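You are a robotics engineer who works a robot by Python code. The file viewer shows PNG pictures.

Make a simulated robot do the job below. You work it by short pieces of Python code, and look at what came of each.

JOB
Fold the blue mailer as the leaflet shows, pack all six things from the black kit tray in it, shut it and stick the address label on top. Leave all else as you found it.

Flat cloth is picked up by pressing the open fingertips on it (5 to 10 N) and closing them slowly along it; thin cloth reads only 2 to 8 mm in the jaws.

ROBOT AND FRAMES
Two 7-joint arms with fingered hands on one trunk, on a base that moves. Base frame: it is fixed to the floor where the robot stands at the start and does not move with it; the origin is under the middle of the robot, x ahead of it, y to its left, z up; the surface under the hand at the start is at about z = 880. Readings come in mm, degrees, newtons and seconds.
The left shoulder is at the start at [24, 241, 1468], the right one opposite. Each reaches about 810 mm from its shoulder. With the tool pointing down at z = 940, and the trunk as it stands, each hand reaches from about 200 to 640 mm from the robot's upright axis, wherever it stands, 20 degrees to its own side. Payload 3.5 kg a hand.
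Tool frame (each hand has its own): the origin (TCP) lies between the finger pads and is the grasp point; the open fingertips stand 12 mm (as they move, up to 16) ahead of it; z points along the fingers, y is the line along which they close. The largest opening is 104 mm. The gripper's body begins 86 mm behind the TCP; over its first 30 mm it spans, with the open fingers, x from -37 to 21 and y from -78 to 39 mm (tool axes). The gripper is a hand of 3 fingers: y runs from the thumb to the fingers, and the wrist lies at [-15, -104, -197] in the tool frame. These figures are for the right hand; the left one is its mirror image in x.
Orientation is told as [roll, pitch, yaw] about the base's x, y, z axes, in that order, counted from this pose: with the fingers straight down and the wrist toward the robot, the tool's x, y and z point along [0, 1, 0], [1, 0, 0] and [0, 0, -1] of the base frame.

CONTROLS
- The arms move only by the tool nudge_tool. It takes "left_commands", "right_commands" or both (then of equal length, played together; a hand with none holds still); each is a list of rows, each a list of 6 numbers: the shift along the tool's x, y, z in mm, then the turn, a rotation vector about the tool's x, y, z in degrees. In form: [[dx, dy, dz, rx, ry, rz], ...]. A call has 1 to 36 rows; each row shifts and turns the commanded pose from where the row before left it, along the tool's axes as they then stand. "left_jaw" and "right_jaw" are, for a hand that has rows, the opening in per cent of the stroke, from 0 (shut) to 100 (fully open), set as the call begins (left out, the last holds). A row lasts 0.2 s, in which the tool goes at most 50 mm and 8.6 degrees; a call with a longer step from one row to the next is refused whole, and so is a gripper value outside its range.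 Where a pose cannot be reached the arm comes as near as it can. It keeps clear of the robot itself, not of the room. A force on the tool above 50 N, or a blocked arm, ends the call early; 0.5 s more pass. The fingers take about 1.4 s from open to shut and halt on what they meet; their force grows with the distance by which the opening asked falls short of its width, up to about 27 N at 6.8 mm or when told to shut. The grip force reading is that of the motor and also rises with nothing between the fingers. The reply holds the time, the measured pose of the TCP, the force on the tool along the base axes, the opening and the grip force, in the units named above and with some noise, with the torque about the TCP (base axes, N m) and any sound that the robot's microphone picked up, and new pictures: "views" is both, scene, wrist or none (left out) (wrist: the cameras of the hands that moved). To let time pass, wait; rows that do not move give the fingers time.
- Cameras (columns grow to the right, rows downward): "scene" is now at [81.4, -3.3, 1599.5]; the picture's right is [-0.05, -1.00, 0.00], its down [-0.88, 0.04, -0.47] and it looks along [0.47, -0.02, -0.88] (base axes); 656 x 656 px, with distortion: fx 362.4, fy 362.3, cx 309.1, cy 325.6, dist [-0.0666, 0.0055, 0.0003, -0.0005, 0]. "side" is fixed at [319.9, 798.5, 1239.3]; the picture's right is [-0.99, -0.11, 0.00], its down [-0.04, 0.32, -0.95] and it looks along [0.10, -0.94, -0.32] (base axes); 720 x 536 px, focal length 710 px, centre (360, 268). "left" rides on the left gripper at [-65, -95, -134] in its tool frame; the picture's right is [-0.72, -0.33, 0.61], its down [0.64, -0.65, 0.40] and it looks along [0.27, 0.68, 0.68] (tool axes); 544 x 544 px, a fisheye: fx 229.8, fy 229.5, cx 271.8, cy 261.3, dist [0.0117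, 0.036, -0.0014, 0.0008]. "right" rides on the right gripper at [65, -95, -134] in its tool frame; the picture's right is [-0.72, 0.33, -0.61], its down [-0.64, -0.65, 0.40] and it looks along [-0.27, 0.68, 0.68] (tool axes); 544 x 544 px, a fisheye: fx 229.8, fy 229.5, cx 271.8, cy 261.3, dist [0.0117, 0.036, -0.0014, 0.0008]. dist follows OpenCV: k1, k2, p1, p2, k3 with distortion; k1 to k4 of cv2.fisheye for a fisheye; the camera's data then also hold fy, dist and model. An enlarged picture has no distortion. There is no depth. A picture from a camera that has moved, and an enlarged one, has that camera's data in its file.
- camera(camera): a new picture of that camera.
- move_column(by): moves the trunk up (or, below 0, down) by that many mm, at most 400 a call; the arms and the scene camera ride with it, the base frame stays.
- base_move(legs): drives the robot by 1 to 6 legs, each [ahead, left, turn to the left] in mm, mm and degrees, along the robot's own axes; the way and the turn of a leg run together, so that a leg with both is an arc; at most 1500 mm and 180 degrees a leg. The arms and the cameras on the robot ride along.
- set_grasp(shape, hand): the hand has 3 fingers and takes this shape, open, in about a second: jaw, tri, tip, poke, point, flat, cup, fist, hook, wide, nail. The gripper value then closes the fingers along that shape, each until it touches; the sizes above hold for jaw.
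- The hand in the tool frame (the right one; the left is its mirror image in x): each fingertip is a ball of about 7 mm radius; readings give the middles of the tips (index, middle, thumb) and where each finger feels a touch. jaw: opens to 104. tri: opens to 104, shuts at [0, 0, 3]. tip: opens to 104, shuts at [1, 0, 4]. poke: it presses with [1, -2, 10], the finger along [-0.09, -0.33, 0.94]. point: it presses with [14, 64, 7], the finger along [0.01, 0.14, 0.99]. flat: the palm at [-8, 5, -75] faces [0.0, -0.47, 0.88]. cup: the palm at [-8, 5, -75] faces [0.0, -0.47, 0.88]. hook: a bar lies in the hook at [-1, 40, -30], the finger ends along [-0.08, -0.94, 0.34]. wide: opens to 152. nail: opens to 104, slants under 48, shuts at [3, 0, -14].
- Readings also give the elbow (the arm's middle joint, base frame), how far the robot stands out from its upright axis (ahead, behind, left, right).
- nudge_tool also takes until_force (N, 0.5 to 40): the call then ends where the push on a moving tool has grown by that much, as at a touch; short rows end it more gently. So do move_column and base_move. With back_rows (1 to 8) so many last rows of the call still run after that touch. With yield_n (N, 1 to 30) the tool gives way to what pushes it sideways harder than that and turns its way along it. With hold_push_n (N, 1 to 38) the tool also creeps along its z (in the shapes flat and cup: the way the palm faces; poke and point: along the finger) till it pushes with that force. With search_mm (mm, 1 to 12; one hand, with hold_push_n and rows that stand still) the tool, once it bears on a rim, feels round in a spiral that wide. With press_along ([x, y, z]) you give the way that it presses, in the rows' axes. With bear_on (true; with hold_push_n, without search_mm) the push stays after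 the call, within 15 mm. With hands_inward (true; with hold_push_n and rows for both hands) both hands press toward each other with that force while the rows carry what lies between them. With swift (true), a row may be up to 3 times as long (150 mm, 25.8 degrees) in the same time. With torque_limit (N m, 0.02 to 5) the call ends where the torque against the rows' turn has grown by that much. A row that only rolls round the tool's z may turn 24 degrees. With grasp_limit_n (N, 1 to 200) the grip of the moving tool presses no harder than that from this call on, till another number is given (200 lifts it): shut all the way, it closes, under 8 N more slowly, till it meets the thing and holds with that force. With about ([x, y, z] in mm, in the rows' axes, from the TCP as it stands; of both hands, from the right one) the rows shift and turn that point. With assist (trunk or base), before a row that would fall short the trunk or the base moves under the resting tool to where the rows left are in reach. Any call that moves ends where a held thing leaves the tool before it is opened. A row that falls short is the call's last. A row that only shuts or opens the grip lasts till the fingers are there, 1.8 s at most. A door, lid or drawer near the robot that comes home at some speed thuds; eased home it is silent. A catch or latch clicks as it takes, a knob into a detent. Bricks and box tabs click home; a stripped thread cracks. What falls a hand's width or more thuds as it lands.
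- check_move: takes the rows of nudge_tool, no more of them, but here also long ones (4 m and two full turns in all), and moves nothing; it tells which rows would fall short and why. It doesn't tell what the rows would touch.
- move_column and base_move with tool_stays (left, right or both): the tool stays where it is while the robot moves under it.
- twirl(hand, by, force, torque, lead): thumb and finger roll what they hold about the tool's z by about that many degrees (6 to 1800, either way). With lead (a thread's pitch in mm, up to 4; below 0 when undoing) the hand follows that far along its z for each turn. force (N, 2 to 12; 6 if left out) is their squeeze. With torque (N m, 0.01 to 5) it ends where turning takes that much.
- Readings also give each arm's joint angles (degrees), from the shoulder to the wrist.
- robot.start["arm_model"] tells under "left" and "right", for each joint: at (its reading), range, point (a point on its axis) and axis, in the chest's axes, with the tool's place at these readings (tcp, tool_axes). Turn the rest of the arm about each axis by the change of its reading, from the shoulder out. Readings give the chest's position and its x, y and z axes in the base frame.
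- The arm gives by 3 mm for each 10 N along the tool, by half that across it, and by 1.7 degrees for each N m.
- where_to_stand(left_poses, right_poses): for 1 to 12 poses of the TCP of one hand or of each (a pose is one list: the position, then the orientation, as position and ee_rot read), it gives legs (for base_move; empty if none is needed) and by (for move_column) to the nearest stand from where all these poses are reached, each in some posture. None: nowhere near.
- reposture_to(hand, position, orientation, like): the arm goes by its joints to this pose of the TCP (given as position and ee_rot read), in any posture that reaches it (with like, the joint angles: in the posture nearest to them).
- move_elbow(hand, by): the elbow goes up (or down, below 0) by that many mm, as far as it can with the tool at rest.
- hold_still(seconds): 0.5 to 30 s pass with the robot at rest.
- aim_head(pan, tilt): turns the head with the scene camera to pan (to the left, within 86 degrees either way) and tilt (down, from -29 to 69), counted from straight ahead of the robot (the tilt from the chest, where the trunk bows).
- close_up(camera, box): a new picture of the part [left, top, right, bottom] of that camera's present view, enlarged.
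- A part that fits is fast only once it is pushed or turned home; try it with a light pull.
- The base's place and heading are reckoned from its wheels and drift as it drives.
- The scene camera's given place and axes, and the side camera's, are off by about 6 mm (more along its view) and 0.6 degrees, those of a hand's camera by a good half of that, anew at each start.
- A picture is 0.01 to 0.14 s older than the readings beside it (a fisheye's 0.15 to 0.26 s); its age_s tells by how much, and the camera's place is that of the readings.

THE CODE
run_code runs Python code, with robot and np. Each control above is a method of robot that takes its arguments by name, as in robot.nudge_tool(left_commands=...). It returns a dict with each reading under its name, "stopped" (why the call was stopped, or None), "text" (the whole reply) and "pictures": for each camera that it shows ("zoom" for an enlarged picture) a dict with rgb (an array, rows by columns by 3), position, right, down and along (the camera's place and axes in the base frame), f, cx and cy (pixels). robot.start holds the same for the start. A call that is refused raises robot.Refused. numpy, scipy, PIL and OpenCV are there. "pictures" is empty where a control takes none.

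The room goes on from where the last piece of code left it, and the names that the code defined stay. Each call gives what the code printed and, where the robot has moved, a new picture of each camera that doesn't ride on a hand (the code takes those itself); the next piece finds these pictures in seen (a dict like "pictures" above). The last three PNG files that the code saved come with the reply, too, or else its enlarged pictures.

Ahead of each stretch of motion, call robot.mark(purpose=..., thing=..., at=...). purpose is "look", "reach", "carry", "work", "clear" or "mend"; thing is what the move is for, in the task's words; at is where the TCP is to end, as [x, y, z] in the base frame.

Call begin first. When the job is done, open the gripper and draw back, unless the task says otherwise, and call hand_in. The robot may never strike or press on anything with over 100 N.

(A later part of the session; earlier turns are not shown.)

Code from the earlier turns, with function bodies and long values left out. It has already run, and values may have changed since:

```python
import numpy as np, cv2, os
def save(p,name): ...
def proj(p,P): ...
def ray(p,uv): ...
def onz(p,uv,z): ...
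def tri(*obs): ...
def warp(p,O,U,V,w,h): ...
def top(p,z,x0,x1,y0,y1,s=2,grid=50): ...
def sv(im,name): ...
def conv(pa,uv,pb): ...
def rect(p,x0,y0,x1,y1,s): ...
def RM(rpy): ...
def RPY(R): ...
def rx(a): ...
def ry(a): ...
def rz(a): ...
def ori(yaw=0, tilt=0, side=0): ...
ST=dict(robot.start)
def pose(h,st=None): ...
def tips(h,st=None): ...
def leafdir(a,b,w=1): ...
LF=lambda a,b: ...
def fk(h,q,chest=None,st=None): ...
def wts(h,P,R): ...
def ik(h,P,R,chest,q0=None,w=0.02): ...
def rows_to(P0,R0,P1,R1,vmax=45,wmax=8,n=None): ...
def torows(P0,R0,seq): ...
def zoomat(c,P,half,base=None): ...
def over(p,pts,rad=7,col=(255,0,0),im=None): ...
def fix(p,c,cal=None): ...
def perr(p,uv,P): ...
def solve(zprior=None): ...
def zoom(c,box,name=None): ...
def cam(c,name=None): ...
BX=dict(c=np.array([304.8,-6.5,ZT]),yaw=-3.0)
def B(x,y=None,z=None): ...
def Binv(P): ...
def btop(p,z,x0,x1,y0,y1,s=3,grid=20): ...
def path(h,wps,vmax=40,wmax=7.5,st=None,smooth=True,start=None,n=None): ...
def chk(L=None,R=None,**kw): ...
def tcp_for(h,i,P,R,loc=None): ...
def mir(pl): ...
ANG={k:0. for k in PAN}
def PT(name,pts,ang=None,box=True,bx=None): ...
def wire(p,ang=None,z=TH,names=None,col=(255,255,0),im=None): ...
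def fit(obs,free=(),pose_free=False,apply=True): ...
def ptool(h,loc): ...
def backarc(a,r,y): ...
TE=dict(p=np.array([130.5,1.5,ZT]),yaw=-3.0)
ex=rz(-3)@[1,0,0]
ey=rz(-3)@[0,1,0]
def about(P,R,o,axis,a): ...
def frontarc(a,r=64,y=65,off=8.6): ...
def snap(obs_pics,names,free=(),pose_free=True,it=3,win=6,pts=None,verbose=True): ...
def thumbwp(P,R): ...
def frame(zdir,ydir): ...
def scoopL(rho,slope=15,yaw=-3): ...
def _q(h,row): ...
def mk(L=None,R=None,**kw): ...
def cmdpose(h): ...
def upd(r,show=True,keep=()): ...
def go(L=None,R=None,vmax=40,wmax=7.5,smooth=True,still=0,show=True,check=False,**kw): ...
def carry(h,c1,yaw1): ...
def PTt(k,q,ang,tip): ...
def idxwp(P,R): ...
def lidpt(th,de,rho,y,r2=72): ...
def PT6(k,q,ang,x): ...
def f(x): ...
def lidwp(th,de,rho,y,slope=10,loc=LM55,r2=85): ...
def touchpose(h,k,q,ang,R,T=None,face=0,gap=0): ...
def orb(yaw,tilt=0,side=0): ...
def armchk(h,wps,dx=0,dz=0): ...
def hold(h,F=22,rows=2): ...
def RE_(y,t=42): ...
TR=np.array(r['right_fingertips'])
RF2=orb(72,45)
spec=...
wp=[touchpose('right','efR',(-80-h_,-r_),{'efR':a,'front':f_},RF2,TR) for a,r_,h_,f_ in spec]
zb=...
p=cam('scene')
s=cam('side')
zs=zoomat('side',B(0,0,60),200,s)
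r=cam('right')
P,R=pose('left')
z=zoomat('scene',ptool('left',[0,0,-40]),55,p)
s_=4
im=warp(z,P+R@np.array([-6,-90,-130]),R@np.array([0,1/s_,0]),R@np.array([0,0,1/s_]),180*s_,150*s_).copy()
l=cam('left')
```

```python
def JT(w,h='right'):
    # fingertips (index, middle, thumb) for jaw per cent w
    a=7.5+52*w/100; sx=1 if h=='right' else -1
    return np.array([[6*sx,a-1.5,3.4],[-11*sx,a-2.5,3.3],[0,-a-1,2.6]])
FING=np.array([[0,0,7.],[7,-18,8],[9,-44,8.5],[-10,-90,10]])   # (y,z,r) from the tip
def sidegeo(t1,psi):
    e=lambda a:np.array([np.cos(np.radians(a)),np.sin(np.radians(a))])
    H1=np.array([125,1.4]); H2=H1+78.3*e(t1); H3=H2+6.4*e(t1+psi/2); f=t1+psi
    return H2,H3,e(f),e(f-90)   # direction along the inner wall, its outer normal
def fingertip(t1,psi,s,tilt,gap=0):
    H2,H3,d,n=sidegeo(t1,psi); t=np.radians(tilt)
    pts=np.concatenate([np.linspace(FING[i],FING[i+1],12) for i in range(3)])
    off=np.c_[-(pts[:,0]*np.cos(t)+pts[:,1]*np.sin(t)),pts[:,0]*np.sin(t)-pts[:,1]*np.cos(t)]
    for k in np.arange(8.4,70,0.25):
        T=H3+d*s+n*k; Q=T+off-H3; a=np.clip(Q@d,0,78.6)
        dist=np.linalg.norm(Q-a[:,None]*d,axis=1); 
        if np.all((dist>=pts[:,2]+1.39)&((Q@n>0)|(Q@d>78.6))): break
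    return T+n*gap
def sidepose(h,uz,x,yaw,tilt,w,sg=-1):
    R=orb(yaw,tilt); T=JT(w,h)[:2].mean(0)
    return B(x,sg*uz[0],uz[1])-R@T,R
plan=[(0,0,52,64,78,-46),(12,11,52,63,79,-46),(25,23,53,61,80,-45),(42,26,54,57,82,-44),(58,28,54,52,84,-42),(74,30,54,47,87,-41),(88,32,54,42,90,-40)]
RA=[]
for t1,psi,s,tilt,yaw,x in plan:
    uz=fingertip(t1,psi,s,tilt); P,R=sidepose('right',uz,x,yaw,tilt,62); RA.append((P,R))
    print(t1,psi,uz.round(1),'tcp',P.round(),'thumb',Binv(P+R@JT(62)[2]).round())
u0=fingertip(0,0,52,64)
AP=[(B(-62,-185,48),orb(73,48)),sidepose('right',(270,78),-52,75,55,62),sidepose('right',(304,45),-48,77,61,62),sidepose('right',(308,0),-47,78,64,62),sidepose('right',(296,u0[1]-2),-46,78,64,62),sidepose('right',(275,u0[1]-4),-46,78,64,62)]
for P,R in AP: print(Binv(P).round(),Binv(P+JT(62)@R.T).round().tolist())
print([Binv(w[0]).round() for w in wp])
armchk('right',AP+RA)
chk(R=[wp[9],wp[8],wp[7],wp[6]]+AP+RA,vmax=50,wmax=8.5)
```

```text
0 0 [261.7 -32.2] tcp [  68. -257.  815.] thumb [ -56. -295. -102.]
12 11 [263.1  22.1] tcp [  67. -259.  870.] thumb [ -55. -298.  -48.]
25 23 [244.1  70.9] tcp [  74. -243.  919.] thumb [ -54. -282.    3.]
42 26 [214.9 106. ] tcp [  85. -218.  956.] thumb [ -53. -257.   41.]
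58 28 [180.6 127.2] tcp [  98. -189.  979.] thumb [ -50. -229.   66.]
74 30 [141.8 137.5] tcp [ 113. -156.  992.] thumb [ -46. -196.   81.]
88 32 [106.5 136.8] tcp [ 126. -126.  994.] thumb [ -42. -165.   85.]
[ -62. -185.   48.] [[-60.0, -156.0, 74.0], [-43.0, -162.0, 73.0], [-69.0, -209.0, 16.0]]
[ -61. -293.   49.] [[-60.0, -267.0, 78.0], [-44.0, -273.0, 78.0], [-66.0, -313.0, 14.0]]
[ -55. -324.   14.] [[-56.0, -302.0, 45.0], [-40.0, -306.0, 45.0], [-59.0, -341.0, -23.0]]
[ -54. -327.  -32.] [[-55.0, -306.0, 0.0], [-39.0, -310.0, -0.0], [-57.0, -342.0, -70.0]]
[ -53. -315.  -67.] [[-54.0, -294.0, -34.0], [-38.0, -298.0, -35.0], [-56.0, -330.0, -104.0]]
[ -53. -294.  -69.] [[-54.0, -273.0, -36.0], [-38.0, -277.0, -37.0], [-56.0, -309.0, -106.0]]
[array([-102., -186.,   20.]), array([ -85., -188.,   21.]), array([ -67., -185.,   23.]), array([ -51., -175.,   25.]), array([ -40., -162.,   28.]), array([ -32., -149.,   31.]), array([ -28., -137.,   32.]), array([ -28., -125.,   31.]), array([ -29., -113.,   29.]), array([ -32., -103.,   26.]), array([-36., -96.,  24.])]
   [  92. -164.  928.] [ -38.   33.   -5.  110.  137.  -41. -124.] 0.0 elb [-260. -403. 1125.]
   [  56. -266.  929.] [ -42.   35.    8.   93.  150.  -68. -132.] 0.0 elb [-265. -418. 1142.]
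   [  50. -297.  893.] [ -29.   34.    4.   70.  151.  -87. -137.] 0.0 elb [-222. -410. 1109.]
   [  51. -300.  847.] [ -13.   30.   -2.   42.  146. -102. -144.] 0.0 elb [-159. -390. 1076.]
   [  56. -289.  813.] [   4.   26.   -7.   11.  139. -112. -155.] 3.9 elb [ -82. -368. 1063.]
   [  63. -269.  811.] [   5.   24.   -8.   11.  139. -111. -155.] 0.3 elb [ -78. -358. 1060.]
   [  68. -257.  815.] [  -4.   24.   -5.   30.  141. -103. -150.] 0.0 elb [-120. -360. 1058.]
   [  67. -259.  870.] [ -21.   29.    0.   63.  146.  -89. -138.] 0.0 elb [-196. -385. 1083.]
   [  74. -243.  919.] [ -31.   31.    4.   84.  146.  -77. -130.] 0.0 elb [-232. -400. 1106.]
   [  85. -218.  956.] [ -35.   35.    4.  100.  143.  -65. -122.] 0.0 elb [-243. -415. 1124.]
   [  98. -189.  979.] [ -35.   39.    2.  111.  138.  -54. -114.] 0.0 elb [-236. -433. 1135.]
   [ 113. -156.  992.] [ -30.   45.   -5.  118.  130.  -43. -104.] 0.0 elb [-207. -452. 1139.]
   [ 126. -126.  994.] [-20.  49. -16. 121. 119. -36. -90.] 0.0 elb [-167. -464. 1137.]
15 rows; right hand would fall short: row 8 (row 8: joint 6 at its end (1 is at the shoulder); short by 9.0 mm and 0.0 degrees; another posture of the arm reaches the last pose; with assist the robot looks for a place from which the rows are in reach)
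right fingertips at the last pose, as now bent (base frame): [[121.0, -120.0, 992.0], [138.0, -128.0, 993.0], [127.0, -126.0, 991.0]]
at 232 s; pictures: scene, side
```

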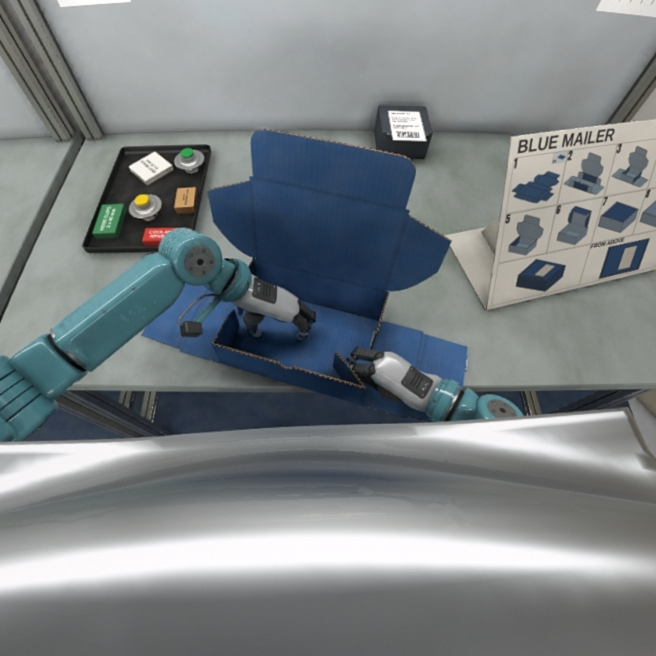

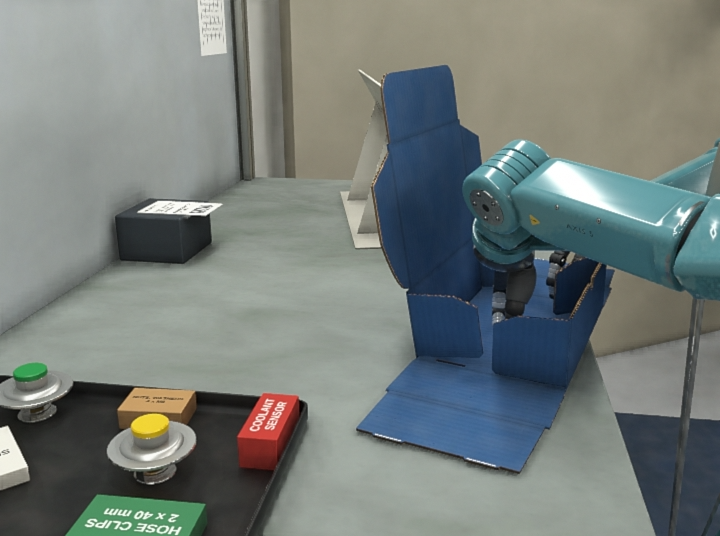

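```python
def caps(h,w):
    T=JT(w,h); out=[]
    pts=np.concatenate([np.linspace(FING[i],FING[i+1],12) for i in range(3)])
    for i in range(2): out.append(np.c_[T[i]+np.c_[np.zeros(len(pts)),pts[:,:2]],pts[:,2]])
    return np.concatenate(out)
def sidepose2(h,t1,psi,s,x,R,w,sg=-1,gap=0):
    H2,H3,d,n=sidegeo(t1,psi); C=caps(h,w); T=JT(w,h)[:2].mean(0)
    W=(C[:,:3]-T)@R.T@rz(BX['yaw']); off=np.c_[sg*W[:,1],W[:,2]]
    for k in np.arange(7,70,0.25):
        Tt=H3+d*s+n*k; Q=Tt+off-H3; a=np.clip(Q@d,0,78.6); dist=np.linalg.norm(Q-a[:,None]*d,axis=1)
        if np.all((dist>=C[:,3]+1.39)&((Q@n>0)|(Q@d>78.6))): break
    Tt=Tt+n*gap
    return B(x,sg*Tt[0],Tt[1])-R@T,R
def tp(h,xyz,R,w): return B(*xyz)-R@JT(w,h)[:2].mean(0),R
O=lambda yaw,tilt,roll: orb(yaw,tilt)@rz(roll)
plan=[(0,0,54,66,88,30,-46),(12,11,54,65,88,28,-46),(25,23,54,62,88,24,-45),(42,26,54,57,88,17,-44),(58,28,54,52,89,11,-42),(74,30,54,47,90,5,-41),(88,32,54,42,90,0,-40)]
RA=[sidepose2('right',t1,psi,s,x,O(yaw,tilt,ro),62) for t1,psi,s,tilt,yaw,ro,x in plan]
AP=[(B(-58,-180,48),O(76,48,4)),tp('right',(-52,-268,76),O(82,56,15),62),tp('right',(-48,-304,44),O(86,62,24),62),tp('right',(-47,-308,4),O(88,66,30),62),tp('right',(-46,-297,-30),O(88,66,30),62),tp('right',(-46,-276,-35),O(88,66,30),62)]
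for P,R in AP+RA: print(Binv(P).round(),Binv(P+JT(62)@R.T).round().tolist())
armchk('right',AP+RA)
chk(R=[wp[9],wp[8],wp[7],wp[6]]+AP+RA,vmax=30,wmax=8.5)
```

```text
[ -58. -180.   48.] [[-54.0, -152.0, 74.0], [-38.0, -157.0, 73.0], [-67.0, -204.0, 16.0]]
[ -67. -289.   48.] [[-60.0, -265.0, 78.0], [-44.0, -271.0, 74.0], [-80.0, -307.0, 14.0]]
[ -67. -321.   16.] [[-55.0, -302.0, 47.0], [-41.0, -306.0, 41.0], [-84.0, -335.0, -18.0]]
[ -69. -323.  -23.] [[-54.0, -306.0, 8.0], [-40.0, -310.0, -0.0], [-89.0, -334.0, -57.0]]
[ -68. -312.  -57.] [[-53.0, -295.0, -26.0], [-39.0, -299.0, -34.0], [-88.0, -323.0, -91.0]]
[ -68. -291.  -62.] [[-53.0, -274.0, -31.0], [-39.0, -278.0, -39.0], [-88.0, -302.0, -96.0]]
[ -68. -279.  -61.] [[-53.0, -262.0, -29.0], [-39.0, -266.0, -38.0], [-88.0, -290.0, -94.0]]
[ -66. -282.   -7.] [[-53.0, -264.0, 25.0], [-39.0, -268.0, 17.0], [-86.0, -294.0, -41.0]]
[ -63. -265.   42.] [[-52.0, -245.0, 73.0], [-38.0, -249.0, 66.0], [-80.0, -280.0, 8.0]]
[ -58. -239.   77.] [[-52.0, -216.0, 107.0], [-36.0, -219.0, 102.0], [-71.0, -258.0, 43.0]]
[ -52. -207.  100.] [[-50.0, -181.0, 129.0], [-34.0, -184.0, 125.0], [-60.0, -230.0, 67.0]]
[ -47. -171.  113.] [[-49.0, -142.0, 139.0], [-33.0, -143.0, 137.0], [-50.0, -196.0, 81.0]]
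[ -43. -137.  114.] [[-49.0, -106.0, 137.0], [-32.0, -107.0, 137.0], [-43.0, -166.0, 85.0]]
   [  97. -161.  928.] [ -36.   34.   -7.  109.  138.  -40. -121.] 0.0 elb [-251. -408. 1123.]
   [  51. -260.  928.] [ -42.   36.    5.   93.  153.  -66. -122.] 0.0 elb [-265. -420. 1144.]
   [  40. -291.  896.] [ -33.   35.    2.   73.  156.  -80. -120.] 0.0 elb [-236. -413. 1118.]
   [  38. -292.  856.] [ -21.   31.   -3.   52.  155.  -91. -119.] 0.0 elb [-195. -393. 1087.]
   [  43. -282.  822.] [ -10.   27.   -7.   32.  151.  -99. -124.] 0.0 elb [-147. -373. 1065.]
   [  50. -262.  817.] [ -10.   25.   -8.   35.  151.  -96. -124.] 0.0 elb [-149. -364. 1062.]
   [  54. -250.  819.] [ -12.   24.   -8.   39.  151.  -93. -124.] 0.0 elb [-157. -362. 1062.]
   [  54. -254.  873.] [ -26.   29.   -2.   67.  153.  -81. -118.] 0.0 elb [-217. -388. 1092.]
   [  63. -239.  921.] [ -35.   33.    1.   87.  152.  -70. -115.] 0.0 elb [-247. -405. 1118.]
   [  77. -216.  957.] [ -38.   37.    3.  102.  147.  -60. -113.] 0.0 elb [-252. -421. 1135.]
   [  93. -188.  980.] [ -37.   41.    1.  112.  141.  -51. -109.] 0.0 elb [-236. -440. 1143.]
   [ 111. -156.  992.] [ -30.   47.   -7.  118.  132.  -42. -102.] 0.0 elb [-203. -458. 1144.]
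   [ 126. -126.  994.] [-19.  50. -17. 121. 121. -35. -91.] 0.0 elb [-164. -467. 1141.]
24 rows; every row is in reach
right fingertips at the last pose, as now bent (base frame): [[121.0, -120.0, 992.0], [137.0, -128.0, 993.0], [127.0, -127.0, 991.0]]
at 232 s; pictures: scene, side
```

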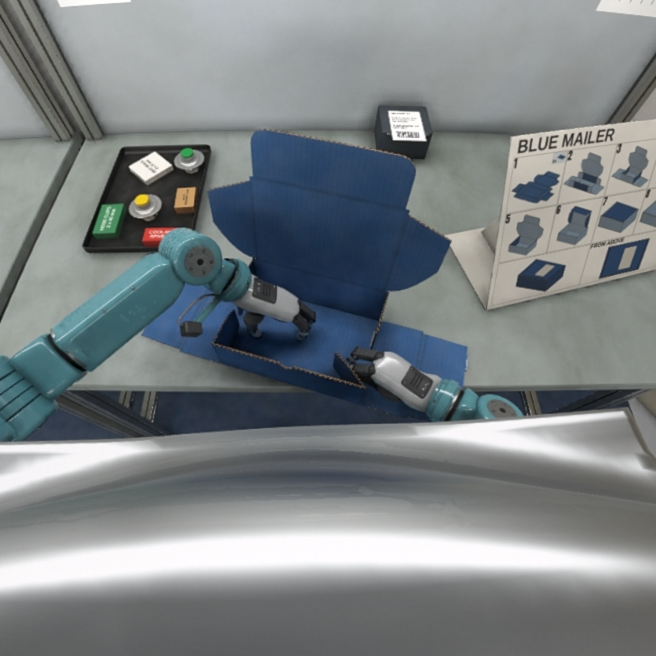

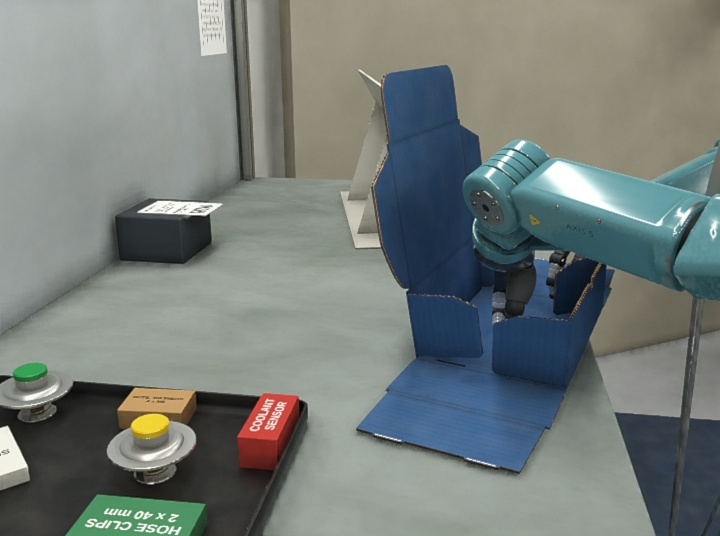

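```python
robot.mark(purpose='clear',thing='right front ear of the mailer',at=AP[0][0].tolist())
go(R=[wp[9],wp[8],wp[7],(B(-33,-142,34),wp[6][1]),AP[0]],vmax=26)
ANG['efR']=91
p=cam('scene'); z=zoomat('scene',B(0,-90,30),90,p); sv(wire(z),'a.png')
r=cam('right'); sv(wire(r,names=['efR','ebR','outR','inR','front']),'b.png')
```

```text
t 233.8 stopped: None
  L [228.7  30.2 894.7] [  0.4  -0.2 -93.4] F [-1.6  2.2 23.2] w 60.6 g 0.9 elb [  49.  330. 1098.]
  R [  97.7 -161.3  927.4] [  4.5 -47.9  49.9] F [-0.1 -0.6  0.7] w 0.0 g 20.1 elb [-248. -407. 1124.]
   ['left_touch: [[-10.0, 39.4, 11.1], [7.8, 35.3, 10.9], [-4.4, -44.5, 11.3]]']
at 234 s; pictures: scene, side, a.png, b.png
```

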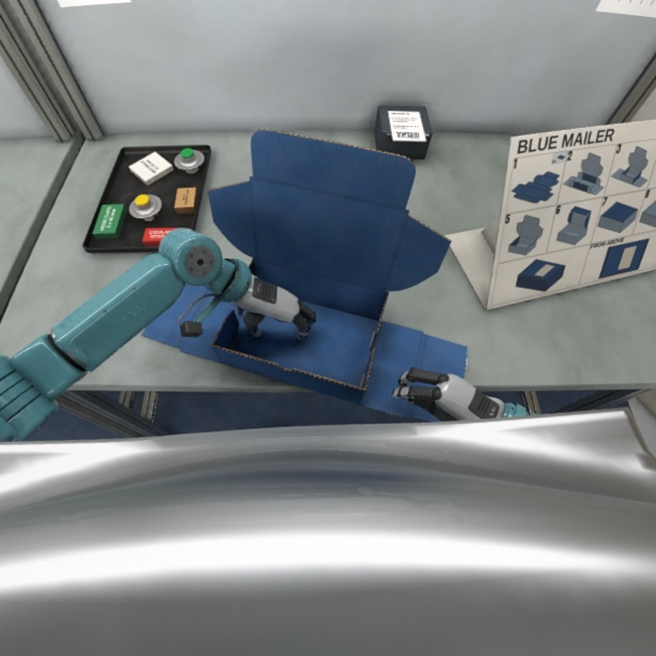

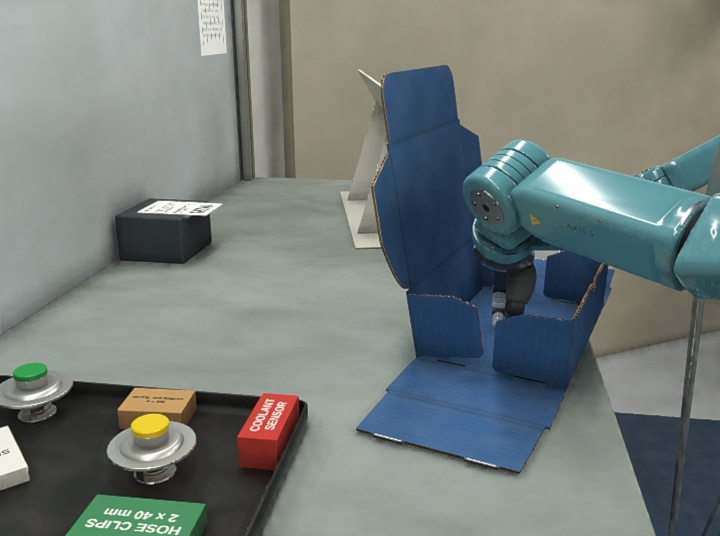

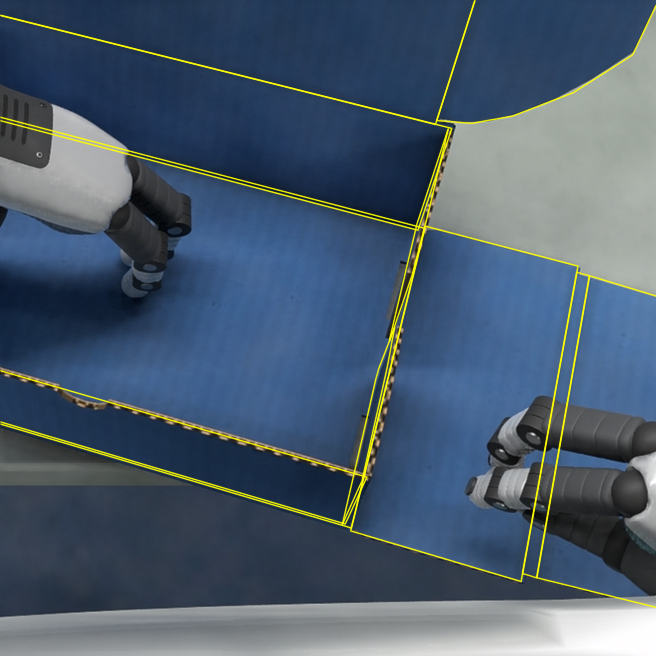

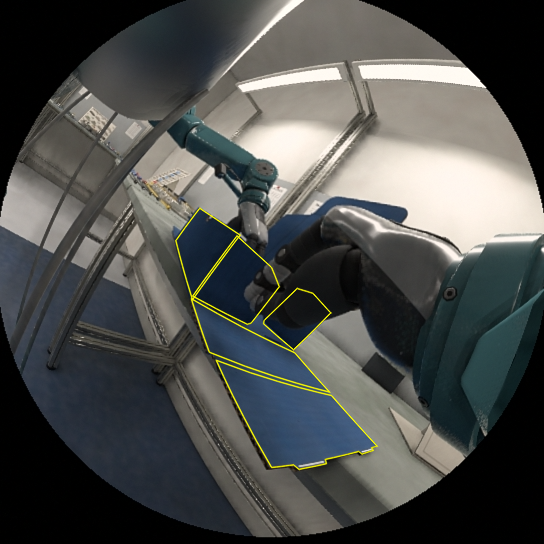

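```python
ANG['efR']=87
robot.mark(purpose='reach',thing='right side wall of the mailer',at=AP[-1][0].tolist())
go(R=AP[1:],vmax=32,right_jaw=62,check=True)
r=cam('right'); sv(over(r,tips('right'),im=wire(r,names=['efR','ebR','outR','inR','front'])),'b.png')
print(Binv(tips('right')))
```

```text
t 236.3 stopped: None
  L [228.8  29.8 894.6] [  0.4  -0.2 -93.4] F [-1.7  1.7 25.2] w 60.2 g 0.1 elb [  50.  328. 1100.]
  R [  51.2 -261.3  816.4] [ 48.2 -52.5  13.3] F [-1.   0.2  0.3] w 64.3 g 0.1 elb [-142. -350. 1057.]
   ['left_touch: [[-10.2, 39.2, 10.5], [7.9, 35.6, 11.1], [-3.7, -45.2, 11.0]]']
[[ -51.2 -271.2  -31.6]
 [ -36.7 -275.8  -39.1]
 [ -87.2 -301.8  -96.1]]
at 236 s; pictures: scene, side, b.png
```

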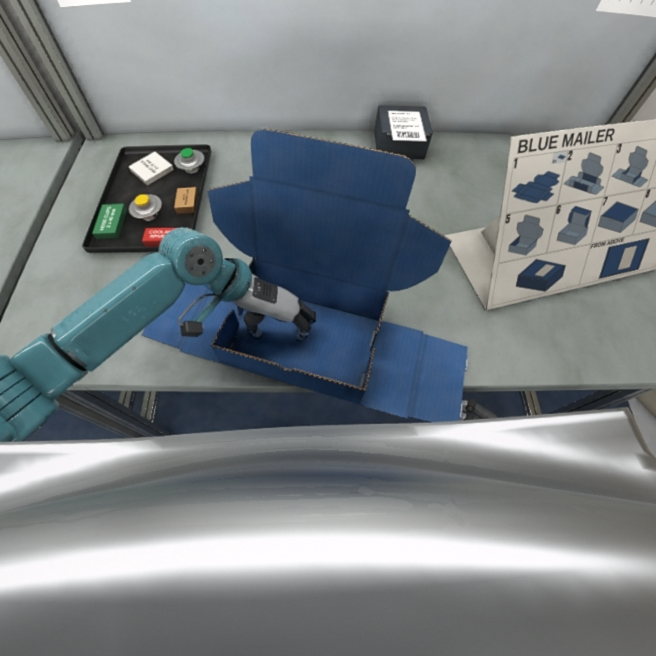

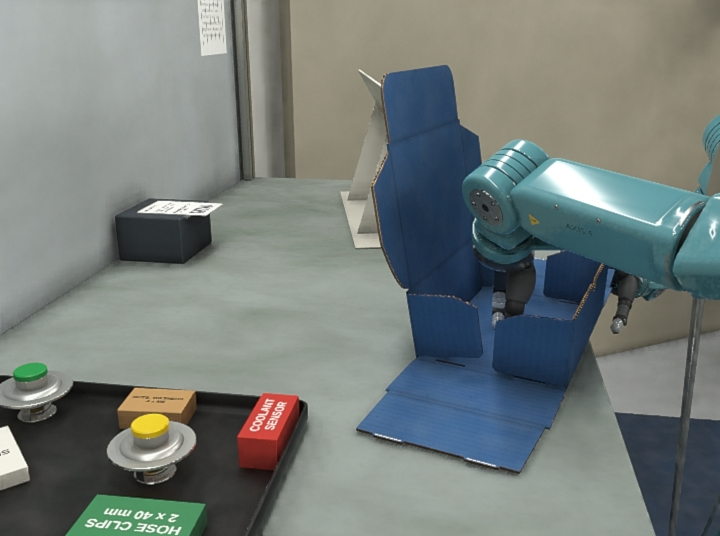

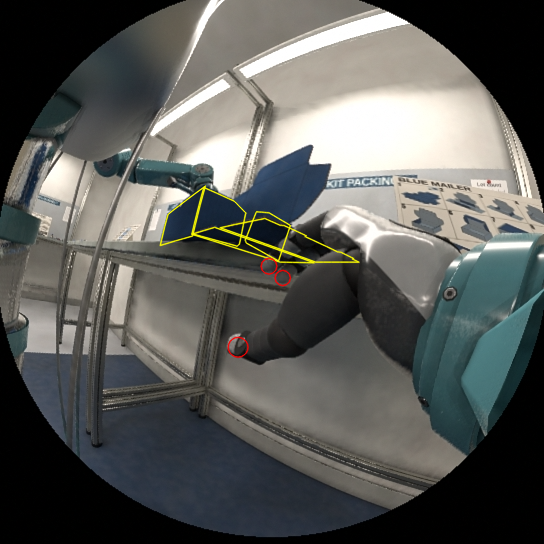

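```python
robot.mark(purpose='work',thing='right side wall of the mailer',at=RA[-1][0].tolist())
go(R=RA[:4],vmax=16,wmax=5)
ANG.update(outR=42,stR=13,inR=13)
r=cam('right'); sv(over(r,tips('right'),im=wire(r,names=['efR','ebR','outR','inR','front'])),'b.png')
p=cam('scene'); z=zoomat('scene',B(0,-130,30),100,p); sv(wire(z),'a.png')
print(Binv(tips('right')))
```

```text
t 239.1 stopped: None
  L [228.9  29.7 894.6] [  0.4  -0.2 -93.4] F [-1.9  3.  25.8] w 60.2 g 0.0 elb [  50.  328. 1100.]
  R [  77.4 -216.4  955.3] [ 24.4 -53.4  38.5] F [ 0.4 -0.3 -0.8] w 65.3 g 0.1 elb [-264. -375. 1108.]
   ['left_touch: [[-10.1, 39.0, 11.4], [8.3, 34.8, 10.7], [-4.7, -44.9, 12.6]]', 'right_touch: [[9.0, 42.7, 12.4], -, -]']
[[ -51.2 -213.7  105.8]
 [ -34.2 -217.7  102. ]
 [ -70.  -257.8   42.1]]
at 239 s; pictures: scene, side, b.png, a.png
```

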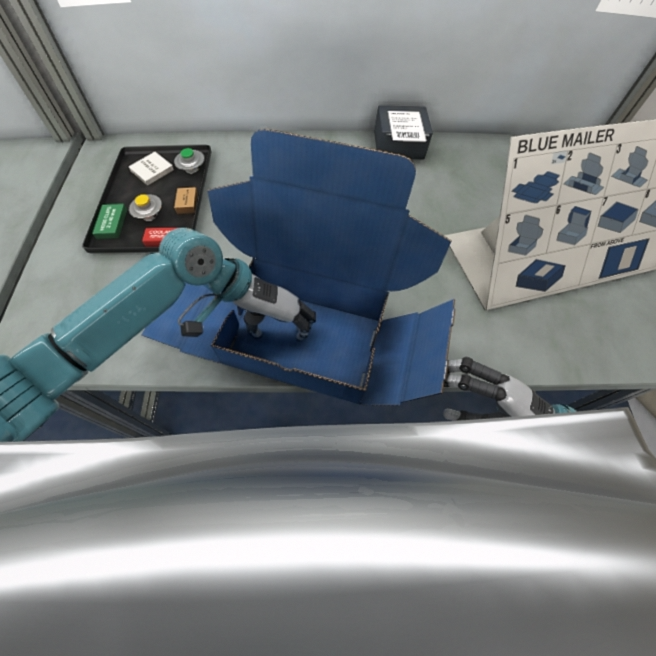

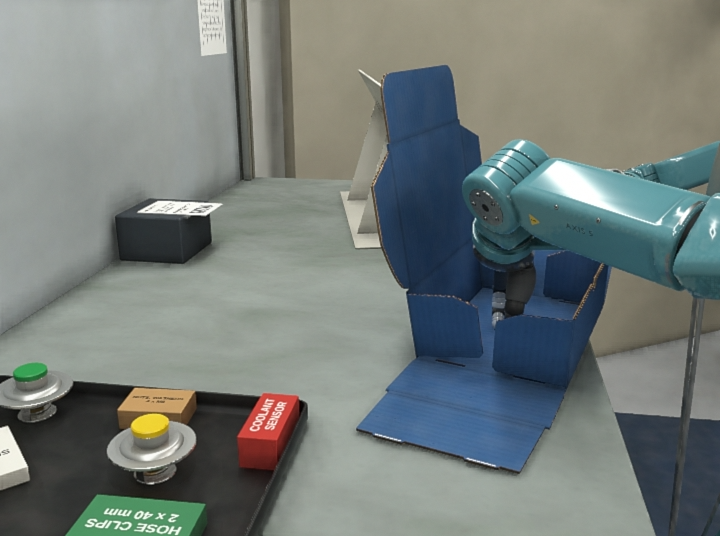

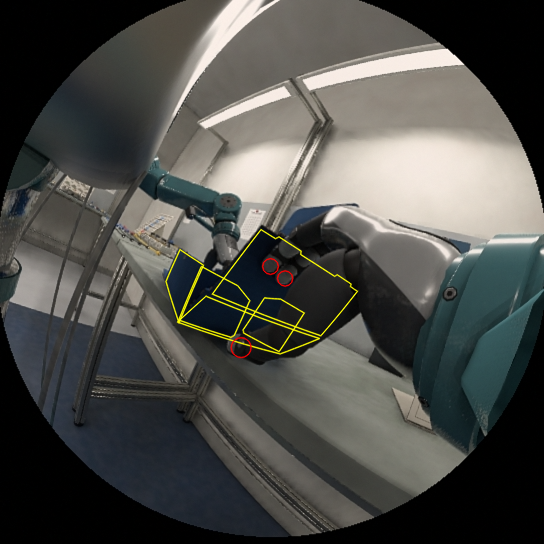

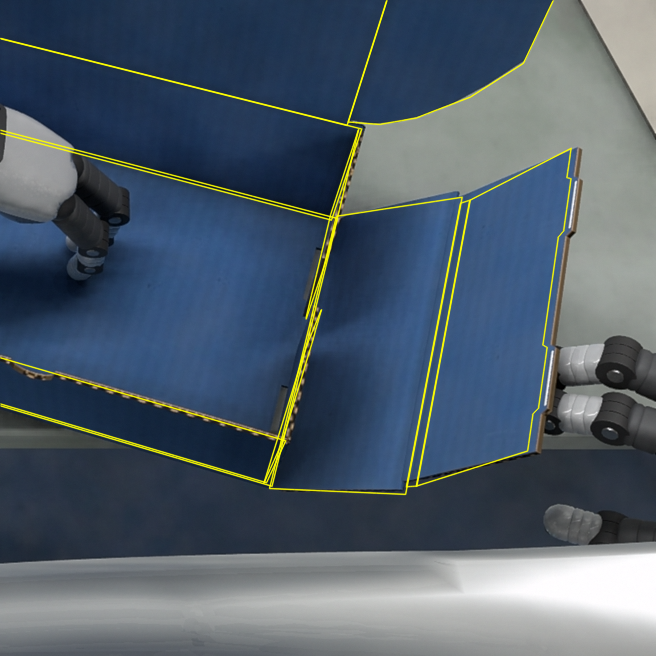

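```python
plan2=[(89,46,56,38,-39),(89,62,57,34,-38),(88,78,57,30,-37),(88,92,56,26,-36)]
RB=[sidepose2('right',t1,psi,s,x,O(90,tilt,0),64) for t1,psi,s,tilt,x in plan2]
for P,R in RA[4:]+RB: print(Binv(P).round(),Binv(P+JT(64)@R.T).round().tolist())
robot.mark(purpose='work',thing='right side wall of the mailer',at=RB[-1][0].tolist())
go(R=RA[4:]+RB[:2],vmax=15,wmax=5,check=True)
ANG.update(outR=89,stR=31,inR=31)
r=cam('right'); sv(over(r,tips('right'),im=wire(r,names=['efR','ebR','outR','inR','front'])),'b.png')
p=cam('scene'); z=zoomat('scene',B(0,-100,60),100,p); sv(wire(z),'a.png')
print(Binv(tips('right')))
```

```text
[ -52. -207.  100.] [[-50.0, -180.0, 129.0], [-34.0, -183.0, 126.0], [-60.0, -230.0, 66.0]]
[ -47. -171.  113.] [[-49.0, -141.0, 139.0], [-32.0, -143.0, 138.0], [-50.0, -197.0, 80.0]]
[ -43. -137.  114.] [[-48.0, -106.0, 138.0], [-32.0, -106.0, 137.0], [-42.0, -166.0, 84.0]]
[ -42. -123.  110.] [[-48.0, -90.0, 132.0], [-31.0, -91.0, 131.0], [-42.0, -155.0, 82.0]]
[ -40. -111.  101.] [[-47.0, -77.0, 121.0], [-29.0, -78.0, 120.0], [-40.0, -145.0, 76.0]]
[ -40. -106.   90.] [[-46.0, -70.0, 107.0], [-29.0, -71.0, 107.0], [-40.0, -141.0, 67.0]]
[ -38. -104.   79.] [[-44.0, -67.0, 93.0], [-27.0, -68.0, 93.0], [-38.0, -140.0, 58.0]]
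t 241.8 stopped: None
  L [228.9  29.7 894.6] [  0.4  -0.2 -93.4] F [-2.   2.2 25.9] w 60.2 g 0.5 elb [  48.  328. 1094.]
  R [ 136.  -102.5  981.7] [ -0.2 -34.2  70.2] F [-0.6 -0.8  2.8] w 66.2 g 0.0 elb [-162. -425. 1099.]
   ['left_touch: [[-9.6, 39.1, 11.1], [7.9, 35.0, 12.1], [-3.6, -45.0, 11.3]]', 'right_touch: [-, [-8.4, 38.6, 12.0], -]']
[[ -47.4  -74.1  121.3]
 [ -30.3  -78.   121. ]
 [ -41.3 -144.2   77.7]]
at 242 s; pictures: scene, side, b.png, a.png
```

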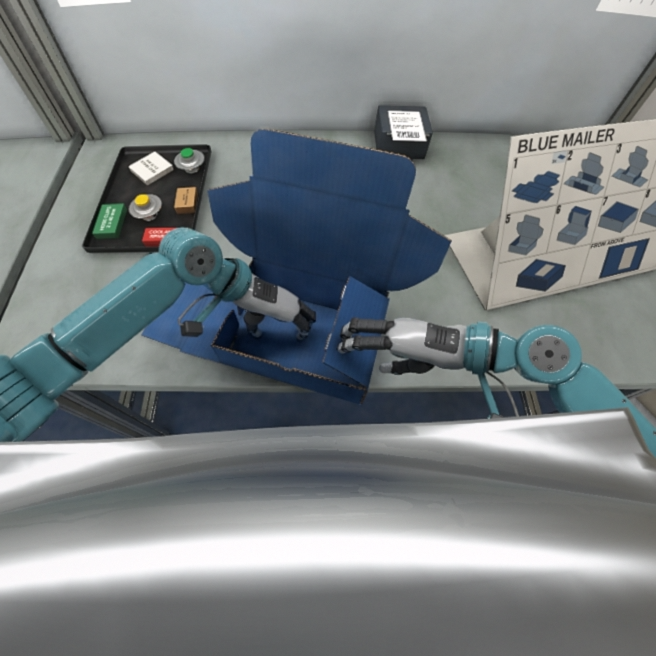

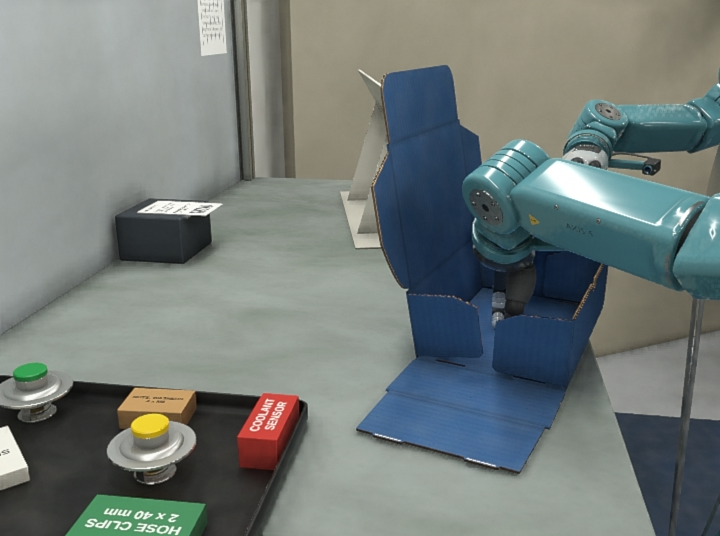

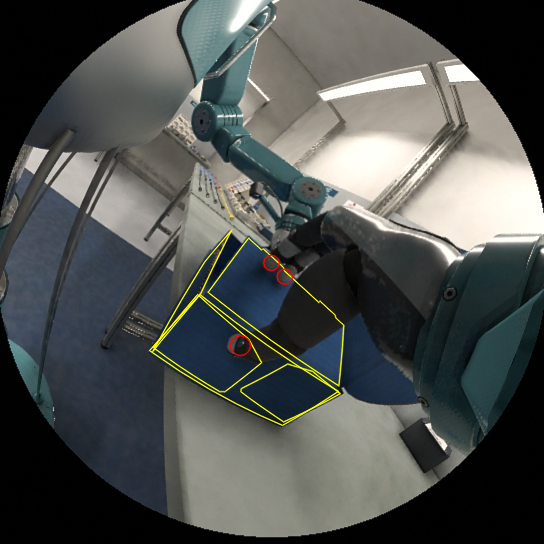

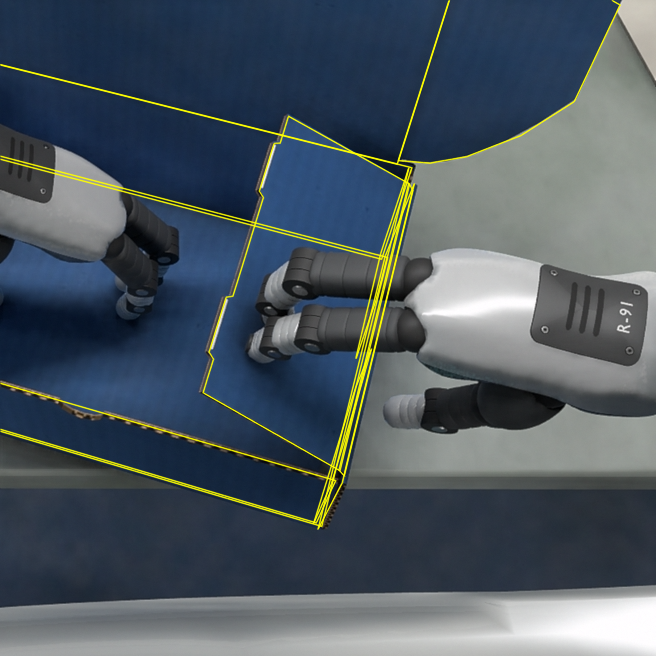

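```python
def thumbpose(h,x,u,z,tilt,w,sg=-1):
    R=O(-90*sg,tilt,0); return B(x,sg*u,z)-R@JT(w,h)[2],R
RC=[thumbpose('right',-39,138,68,30,52),thumbpose('right',-38,137,59,24,52),thumbpose('right',-37,138,51,15,52),thumbpose('right',-36,140,46,7,52)]
RD_=[thumbpose('right',-36,139,38,2,32),thumbpose('right',-36,140,34,0,32)]
for P,R in RC: print(Binv(P).round(),Binv(P+JT(52)@R.T).round().tolist())
for P,R in RD_: print(Binv(P).round(),Binv(P+JT(32)@R.T).round().tolist())
robot.mark(purpose='work',thing='right inner wall of the mailer',at=RD_[-1][0].tolist())
go(R=RC,vmax=10,wmax=4.5,right_jaw=50,check=True)
ANG.update(outR=85,stR=62,inR=62)
r=cam('right'); sv(over(r,tips('right'),im=wire(r,names=['efR','ebR','outR','inR','front'])),'b.png')
p=cam('scene'); z=zoomat('scene',B(0,-100,60),70,p); sv(wire(z),'a.png')
l=cam('left'); zl=zoomat('left',B(0,-110,50),70,l); sv(zl['rgb'],'c.png')
print(Binv(tips('right')))
```

```text
[ -39. -109.   88.] [[-45.0, -78.0, 102.0], [-28.0, -79.0, 101.0], [-39.0, -138.0, 68.0]]
[ -38. -106.   76.] [[-44.0, -74.0, 86.0], [-27.0, -75.0, 86.0], [-38.0, -137.0, 59.0]]
[ -37. -104.   63.] [[-43.0, -72.0, 68.0], [-26.0, -73.0, 68.0], [-37.0, -138.0, 51.0]]
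[ -36. -105.   53.] [[-42.0, -72.0, 54.0], [-25.0, -73.0, 54.0], [-36.0, -140.0, 46.0]]
[ -36. -114.   41.] [[-42.0, -91.0, 39.0], [-25.0, -92.0, 39.0], [-36.0, -139.0, 38.0]]
[ -36. -115.   37.] [[-42.0, -92.0, 33.0], [-25.0, -93.0, 33.0], [-36.0, -140.0, 34.0]]
t 243.8 stopped: None
  L [228.9  29.8 894.6] [  0.4  -0.2 -93.4] F [-1.5  2.1 25.8] w 60.2 g 0.0 elb [  48.  328. 1094.]
  R [141.4 -97.6 934. ] [ 0.2 -7.2 69.8] F [1.  0.7 2.4] w 52.8 g 0.0 elb [-104. -395. 1076.]
   ['left_touch: [[-9.4, 39.4, 10.5], [8.0, 34.5, 11.5], [-4.5, -45.0, 11.2]]', 'right_touch: [[6.0, 28.4, 7.8], [-12.9, 33.3, 11.9], -]']
[[ -43.9  -72.7   54.4]
 [ -26.7  -70.5   54.1]
 [ -38.4 -139.8   46.2]]
at 244 s; pictures: scene, side, b.png, a.png, c.png
```

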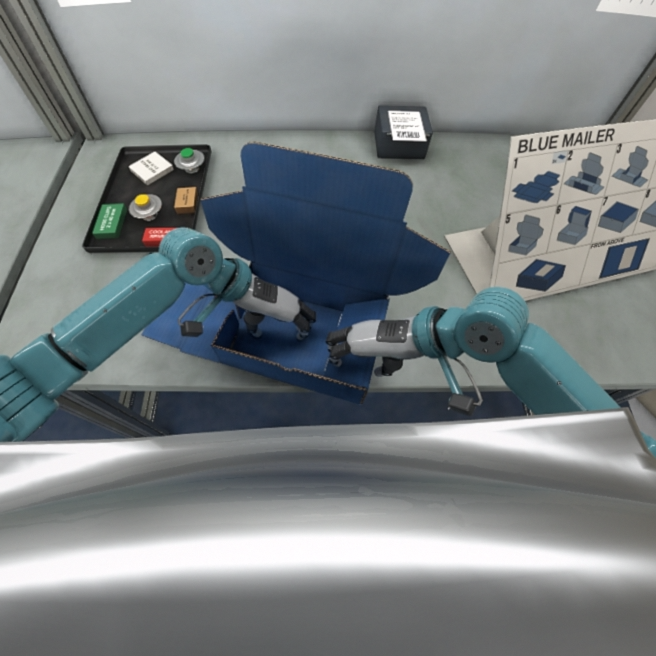

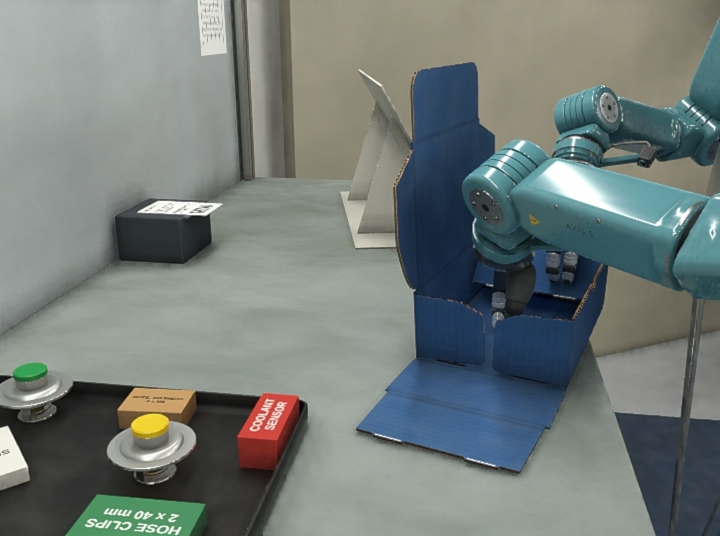

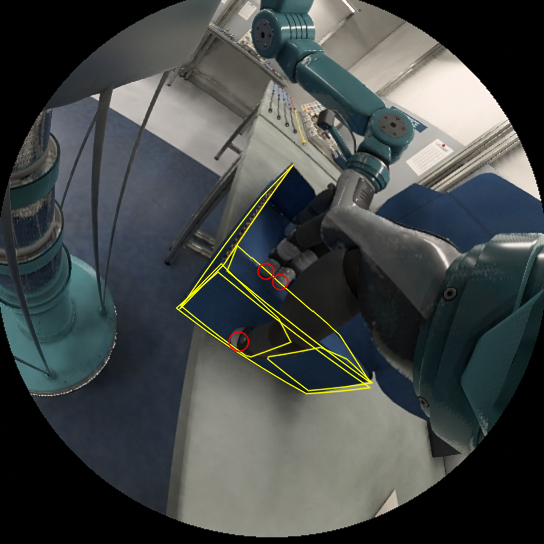

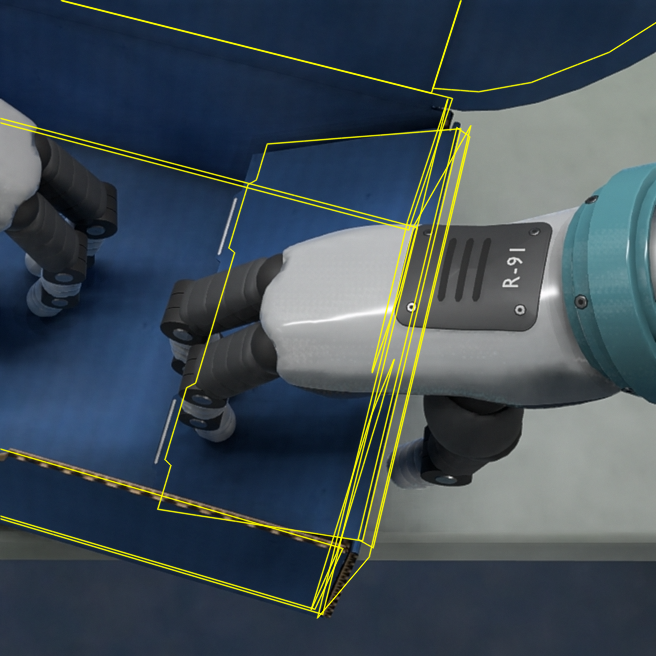

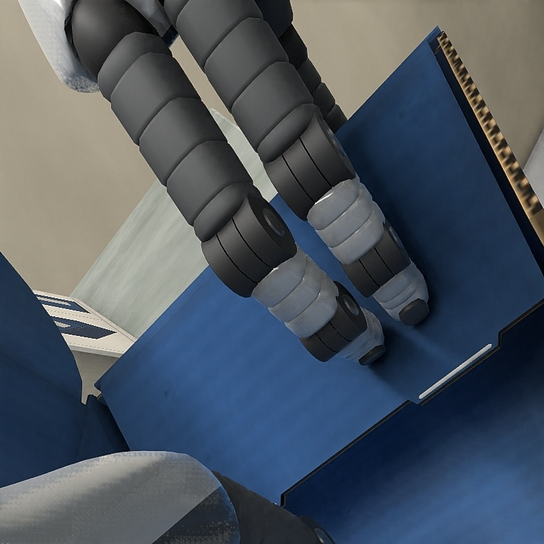

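```python
robot.mark(purpose='work',thing='right inner wall of the mailer',at=B(-36,-121.8,36).tolist())
go(R=RD_,vmax=9,wmax=4.5,right_jaw=30,grasp_limit_n=14)
print(Binv(tips('right')))
r=go(R=[(B(-36,-121.5,35),O(90,0,0))],vmax=4,right_jaw=0,still=2)
print(Binv(tips('right'))); print(r['text'])
ANG.update(outR=90,stR=90,inR=90,efR=90,back=86)
r=cam('right'); sv(over(r,tips('right'),im=wire(r,names=['efR','ebR','outR','inR','front'])),'b.png')
p=cam('scene'); z=zoomat('scene',B(0,-100,40),60,p); sv(z['rgb'],'a.png')
l=cam('left'); zl=zoomat('left',B(0,-118,20),60,l); sv(zl['rgb'],'c.png')
```

```text
t 245.0 stopped: None
  L [228.9  29.8 894.6] [  0.4  -0.2 -93.4] F [-1.5  2.6 26.3] w 60.2 g 1.0 elb [  48.  328. 1094.]
  R [ 140.  -106.2  915.4] [ 0.1 -0.1 69.8] F [1.7 1.5 0.6] w 40.1 g 5.0 elb [ -90. -390. 1072.]
   ['left_touch: [[-10.7, 38.0, 11.8], [8.1, 34.8, 10.8], [-4.3, -45.1, 10.0]]', 'right_touch: [[5.6, 21.5, 6.5], [-11.0, 21.1, 6.5], -]']
[[ -42.8  -87.8   33.3]
 [ -25.2  -87.    33.4]
 [ -36.2 -137.4   33.6]]
t 246.2 stopped: stopped in row 3 (right hand): the held thing left the tool; the commanded pose is now the measured one
  L [228.9  29.8 894.6] [  0.4  -0.2 -93.4] F [-1.9  1.6 25.2] w 60.2 g 0.3 elb [  48.  328. 1094.]
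  R [ 138.3 -110.4  916.1] [ 0.1 -0.1 69.8] F [ 2.1  3.7 -0.3] w 27.2 g 9.7 elb [ -94. -394. 1076.]
   ['left_touch: [[-10.6, 38.8, 10.7], [8.1, 35.1, 10.9], [-4.6, -45.5, 11.1]]', 'right_touch: [[5.8, 15.8, 5.2], [-11.2, 16.2, 5.8], [0.7, -9.5, 1.9]]']
[[ -43.   -97.8   31.4]
 [ -24.9  -97.5   32.3]
 [ -37.7 -134.3   34.3]]
time: 246.2
left_position: [228.9, 29.8, 894.6]
left_ee_rot: [0.4, -0.2, -93.4]
left_contact_force: [-1.9, 1.6, 25.2]
left_still pressing with: 25
left_moment: [0.29, 0.06, 0.01]
left_gripper_width: 60.2
left_grasp_force: 0.3
left_shape: jaw
left_fingertips: [[-6.2, 37.0, 3.4], [11.0, 35.9, 3.3], [-0.2, -39.8, 3.3]]
left_touch: [[-10.6, 38.8, 10.7], [8.1, 35.1, 10.9], [-4.6, -45.5, 11.1]]
left_joint angles: [33.4, 21.2, -52.5, 89.9, 64.1, -67.9, -50.3]
left_elbow: [48.2, 328.5, 1094.3]
right_position: [138.3, -110.4, 916.1]
right_ee_rot: [0.1, -0.1, 69.8]
right_contact_force: [2.1, 3.7, -0.3]
right_moment: [0.05, 0.0, 0.03]
right_gripper_width: 27.2
right_grasp_force: 9.7
right_shape: jaw
right_fingertips: [[6.4, 20.6, 5.1], [-11.7, 20.9, 4.2], [1.0, -15.9, 2.2]]
right_touch: [[5.8, 15.8, 5.2], [-11.2, 16.2, 5.8], [0.7, -9.5, 1.9]]
right_joint angles: [1.7, 33.0, -31.2, 123.9, 45.0, -69.8, -27.9]
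right_elbow: [-93.8, -393.6, 1075.7]
right joints allow a turn about the tool's z of: [70.0, -240.0]
trunk travel left (down, up): [-431.0, 323.0]
robot x, y, heading: [-151.4, -1.0, -0.1]
stands out: [450.0, 240.0, 404.0, 465.0]
chest position: [-135.4, 0.4, 1337.0]
chest axes: [[0.999, -0.0002, -0.0453], [0.0002, 1.0, -0.0003], [0.0453, 0.0003, 0.999]]
head pan, tilt: [-2.8, 62.2]
stopped in row 3 (right hand): the held thing left the tool; the commanded pose is now the measured one
at 246 s; pictures: scene, side, b.png, a.png, c.png
```

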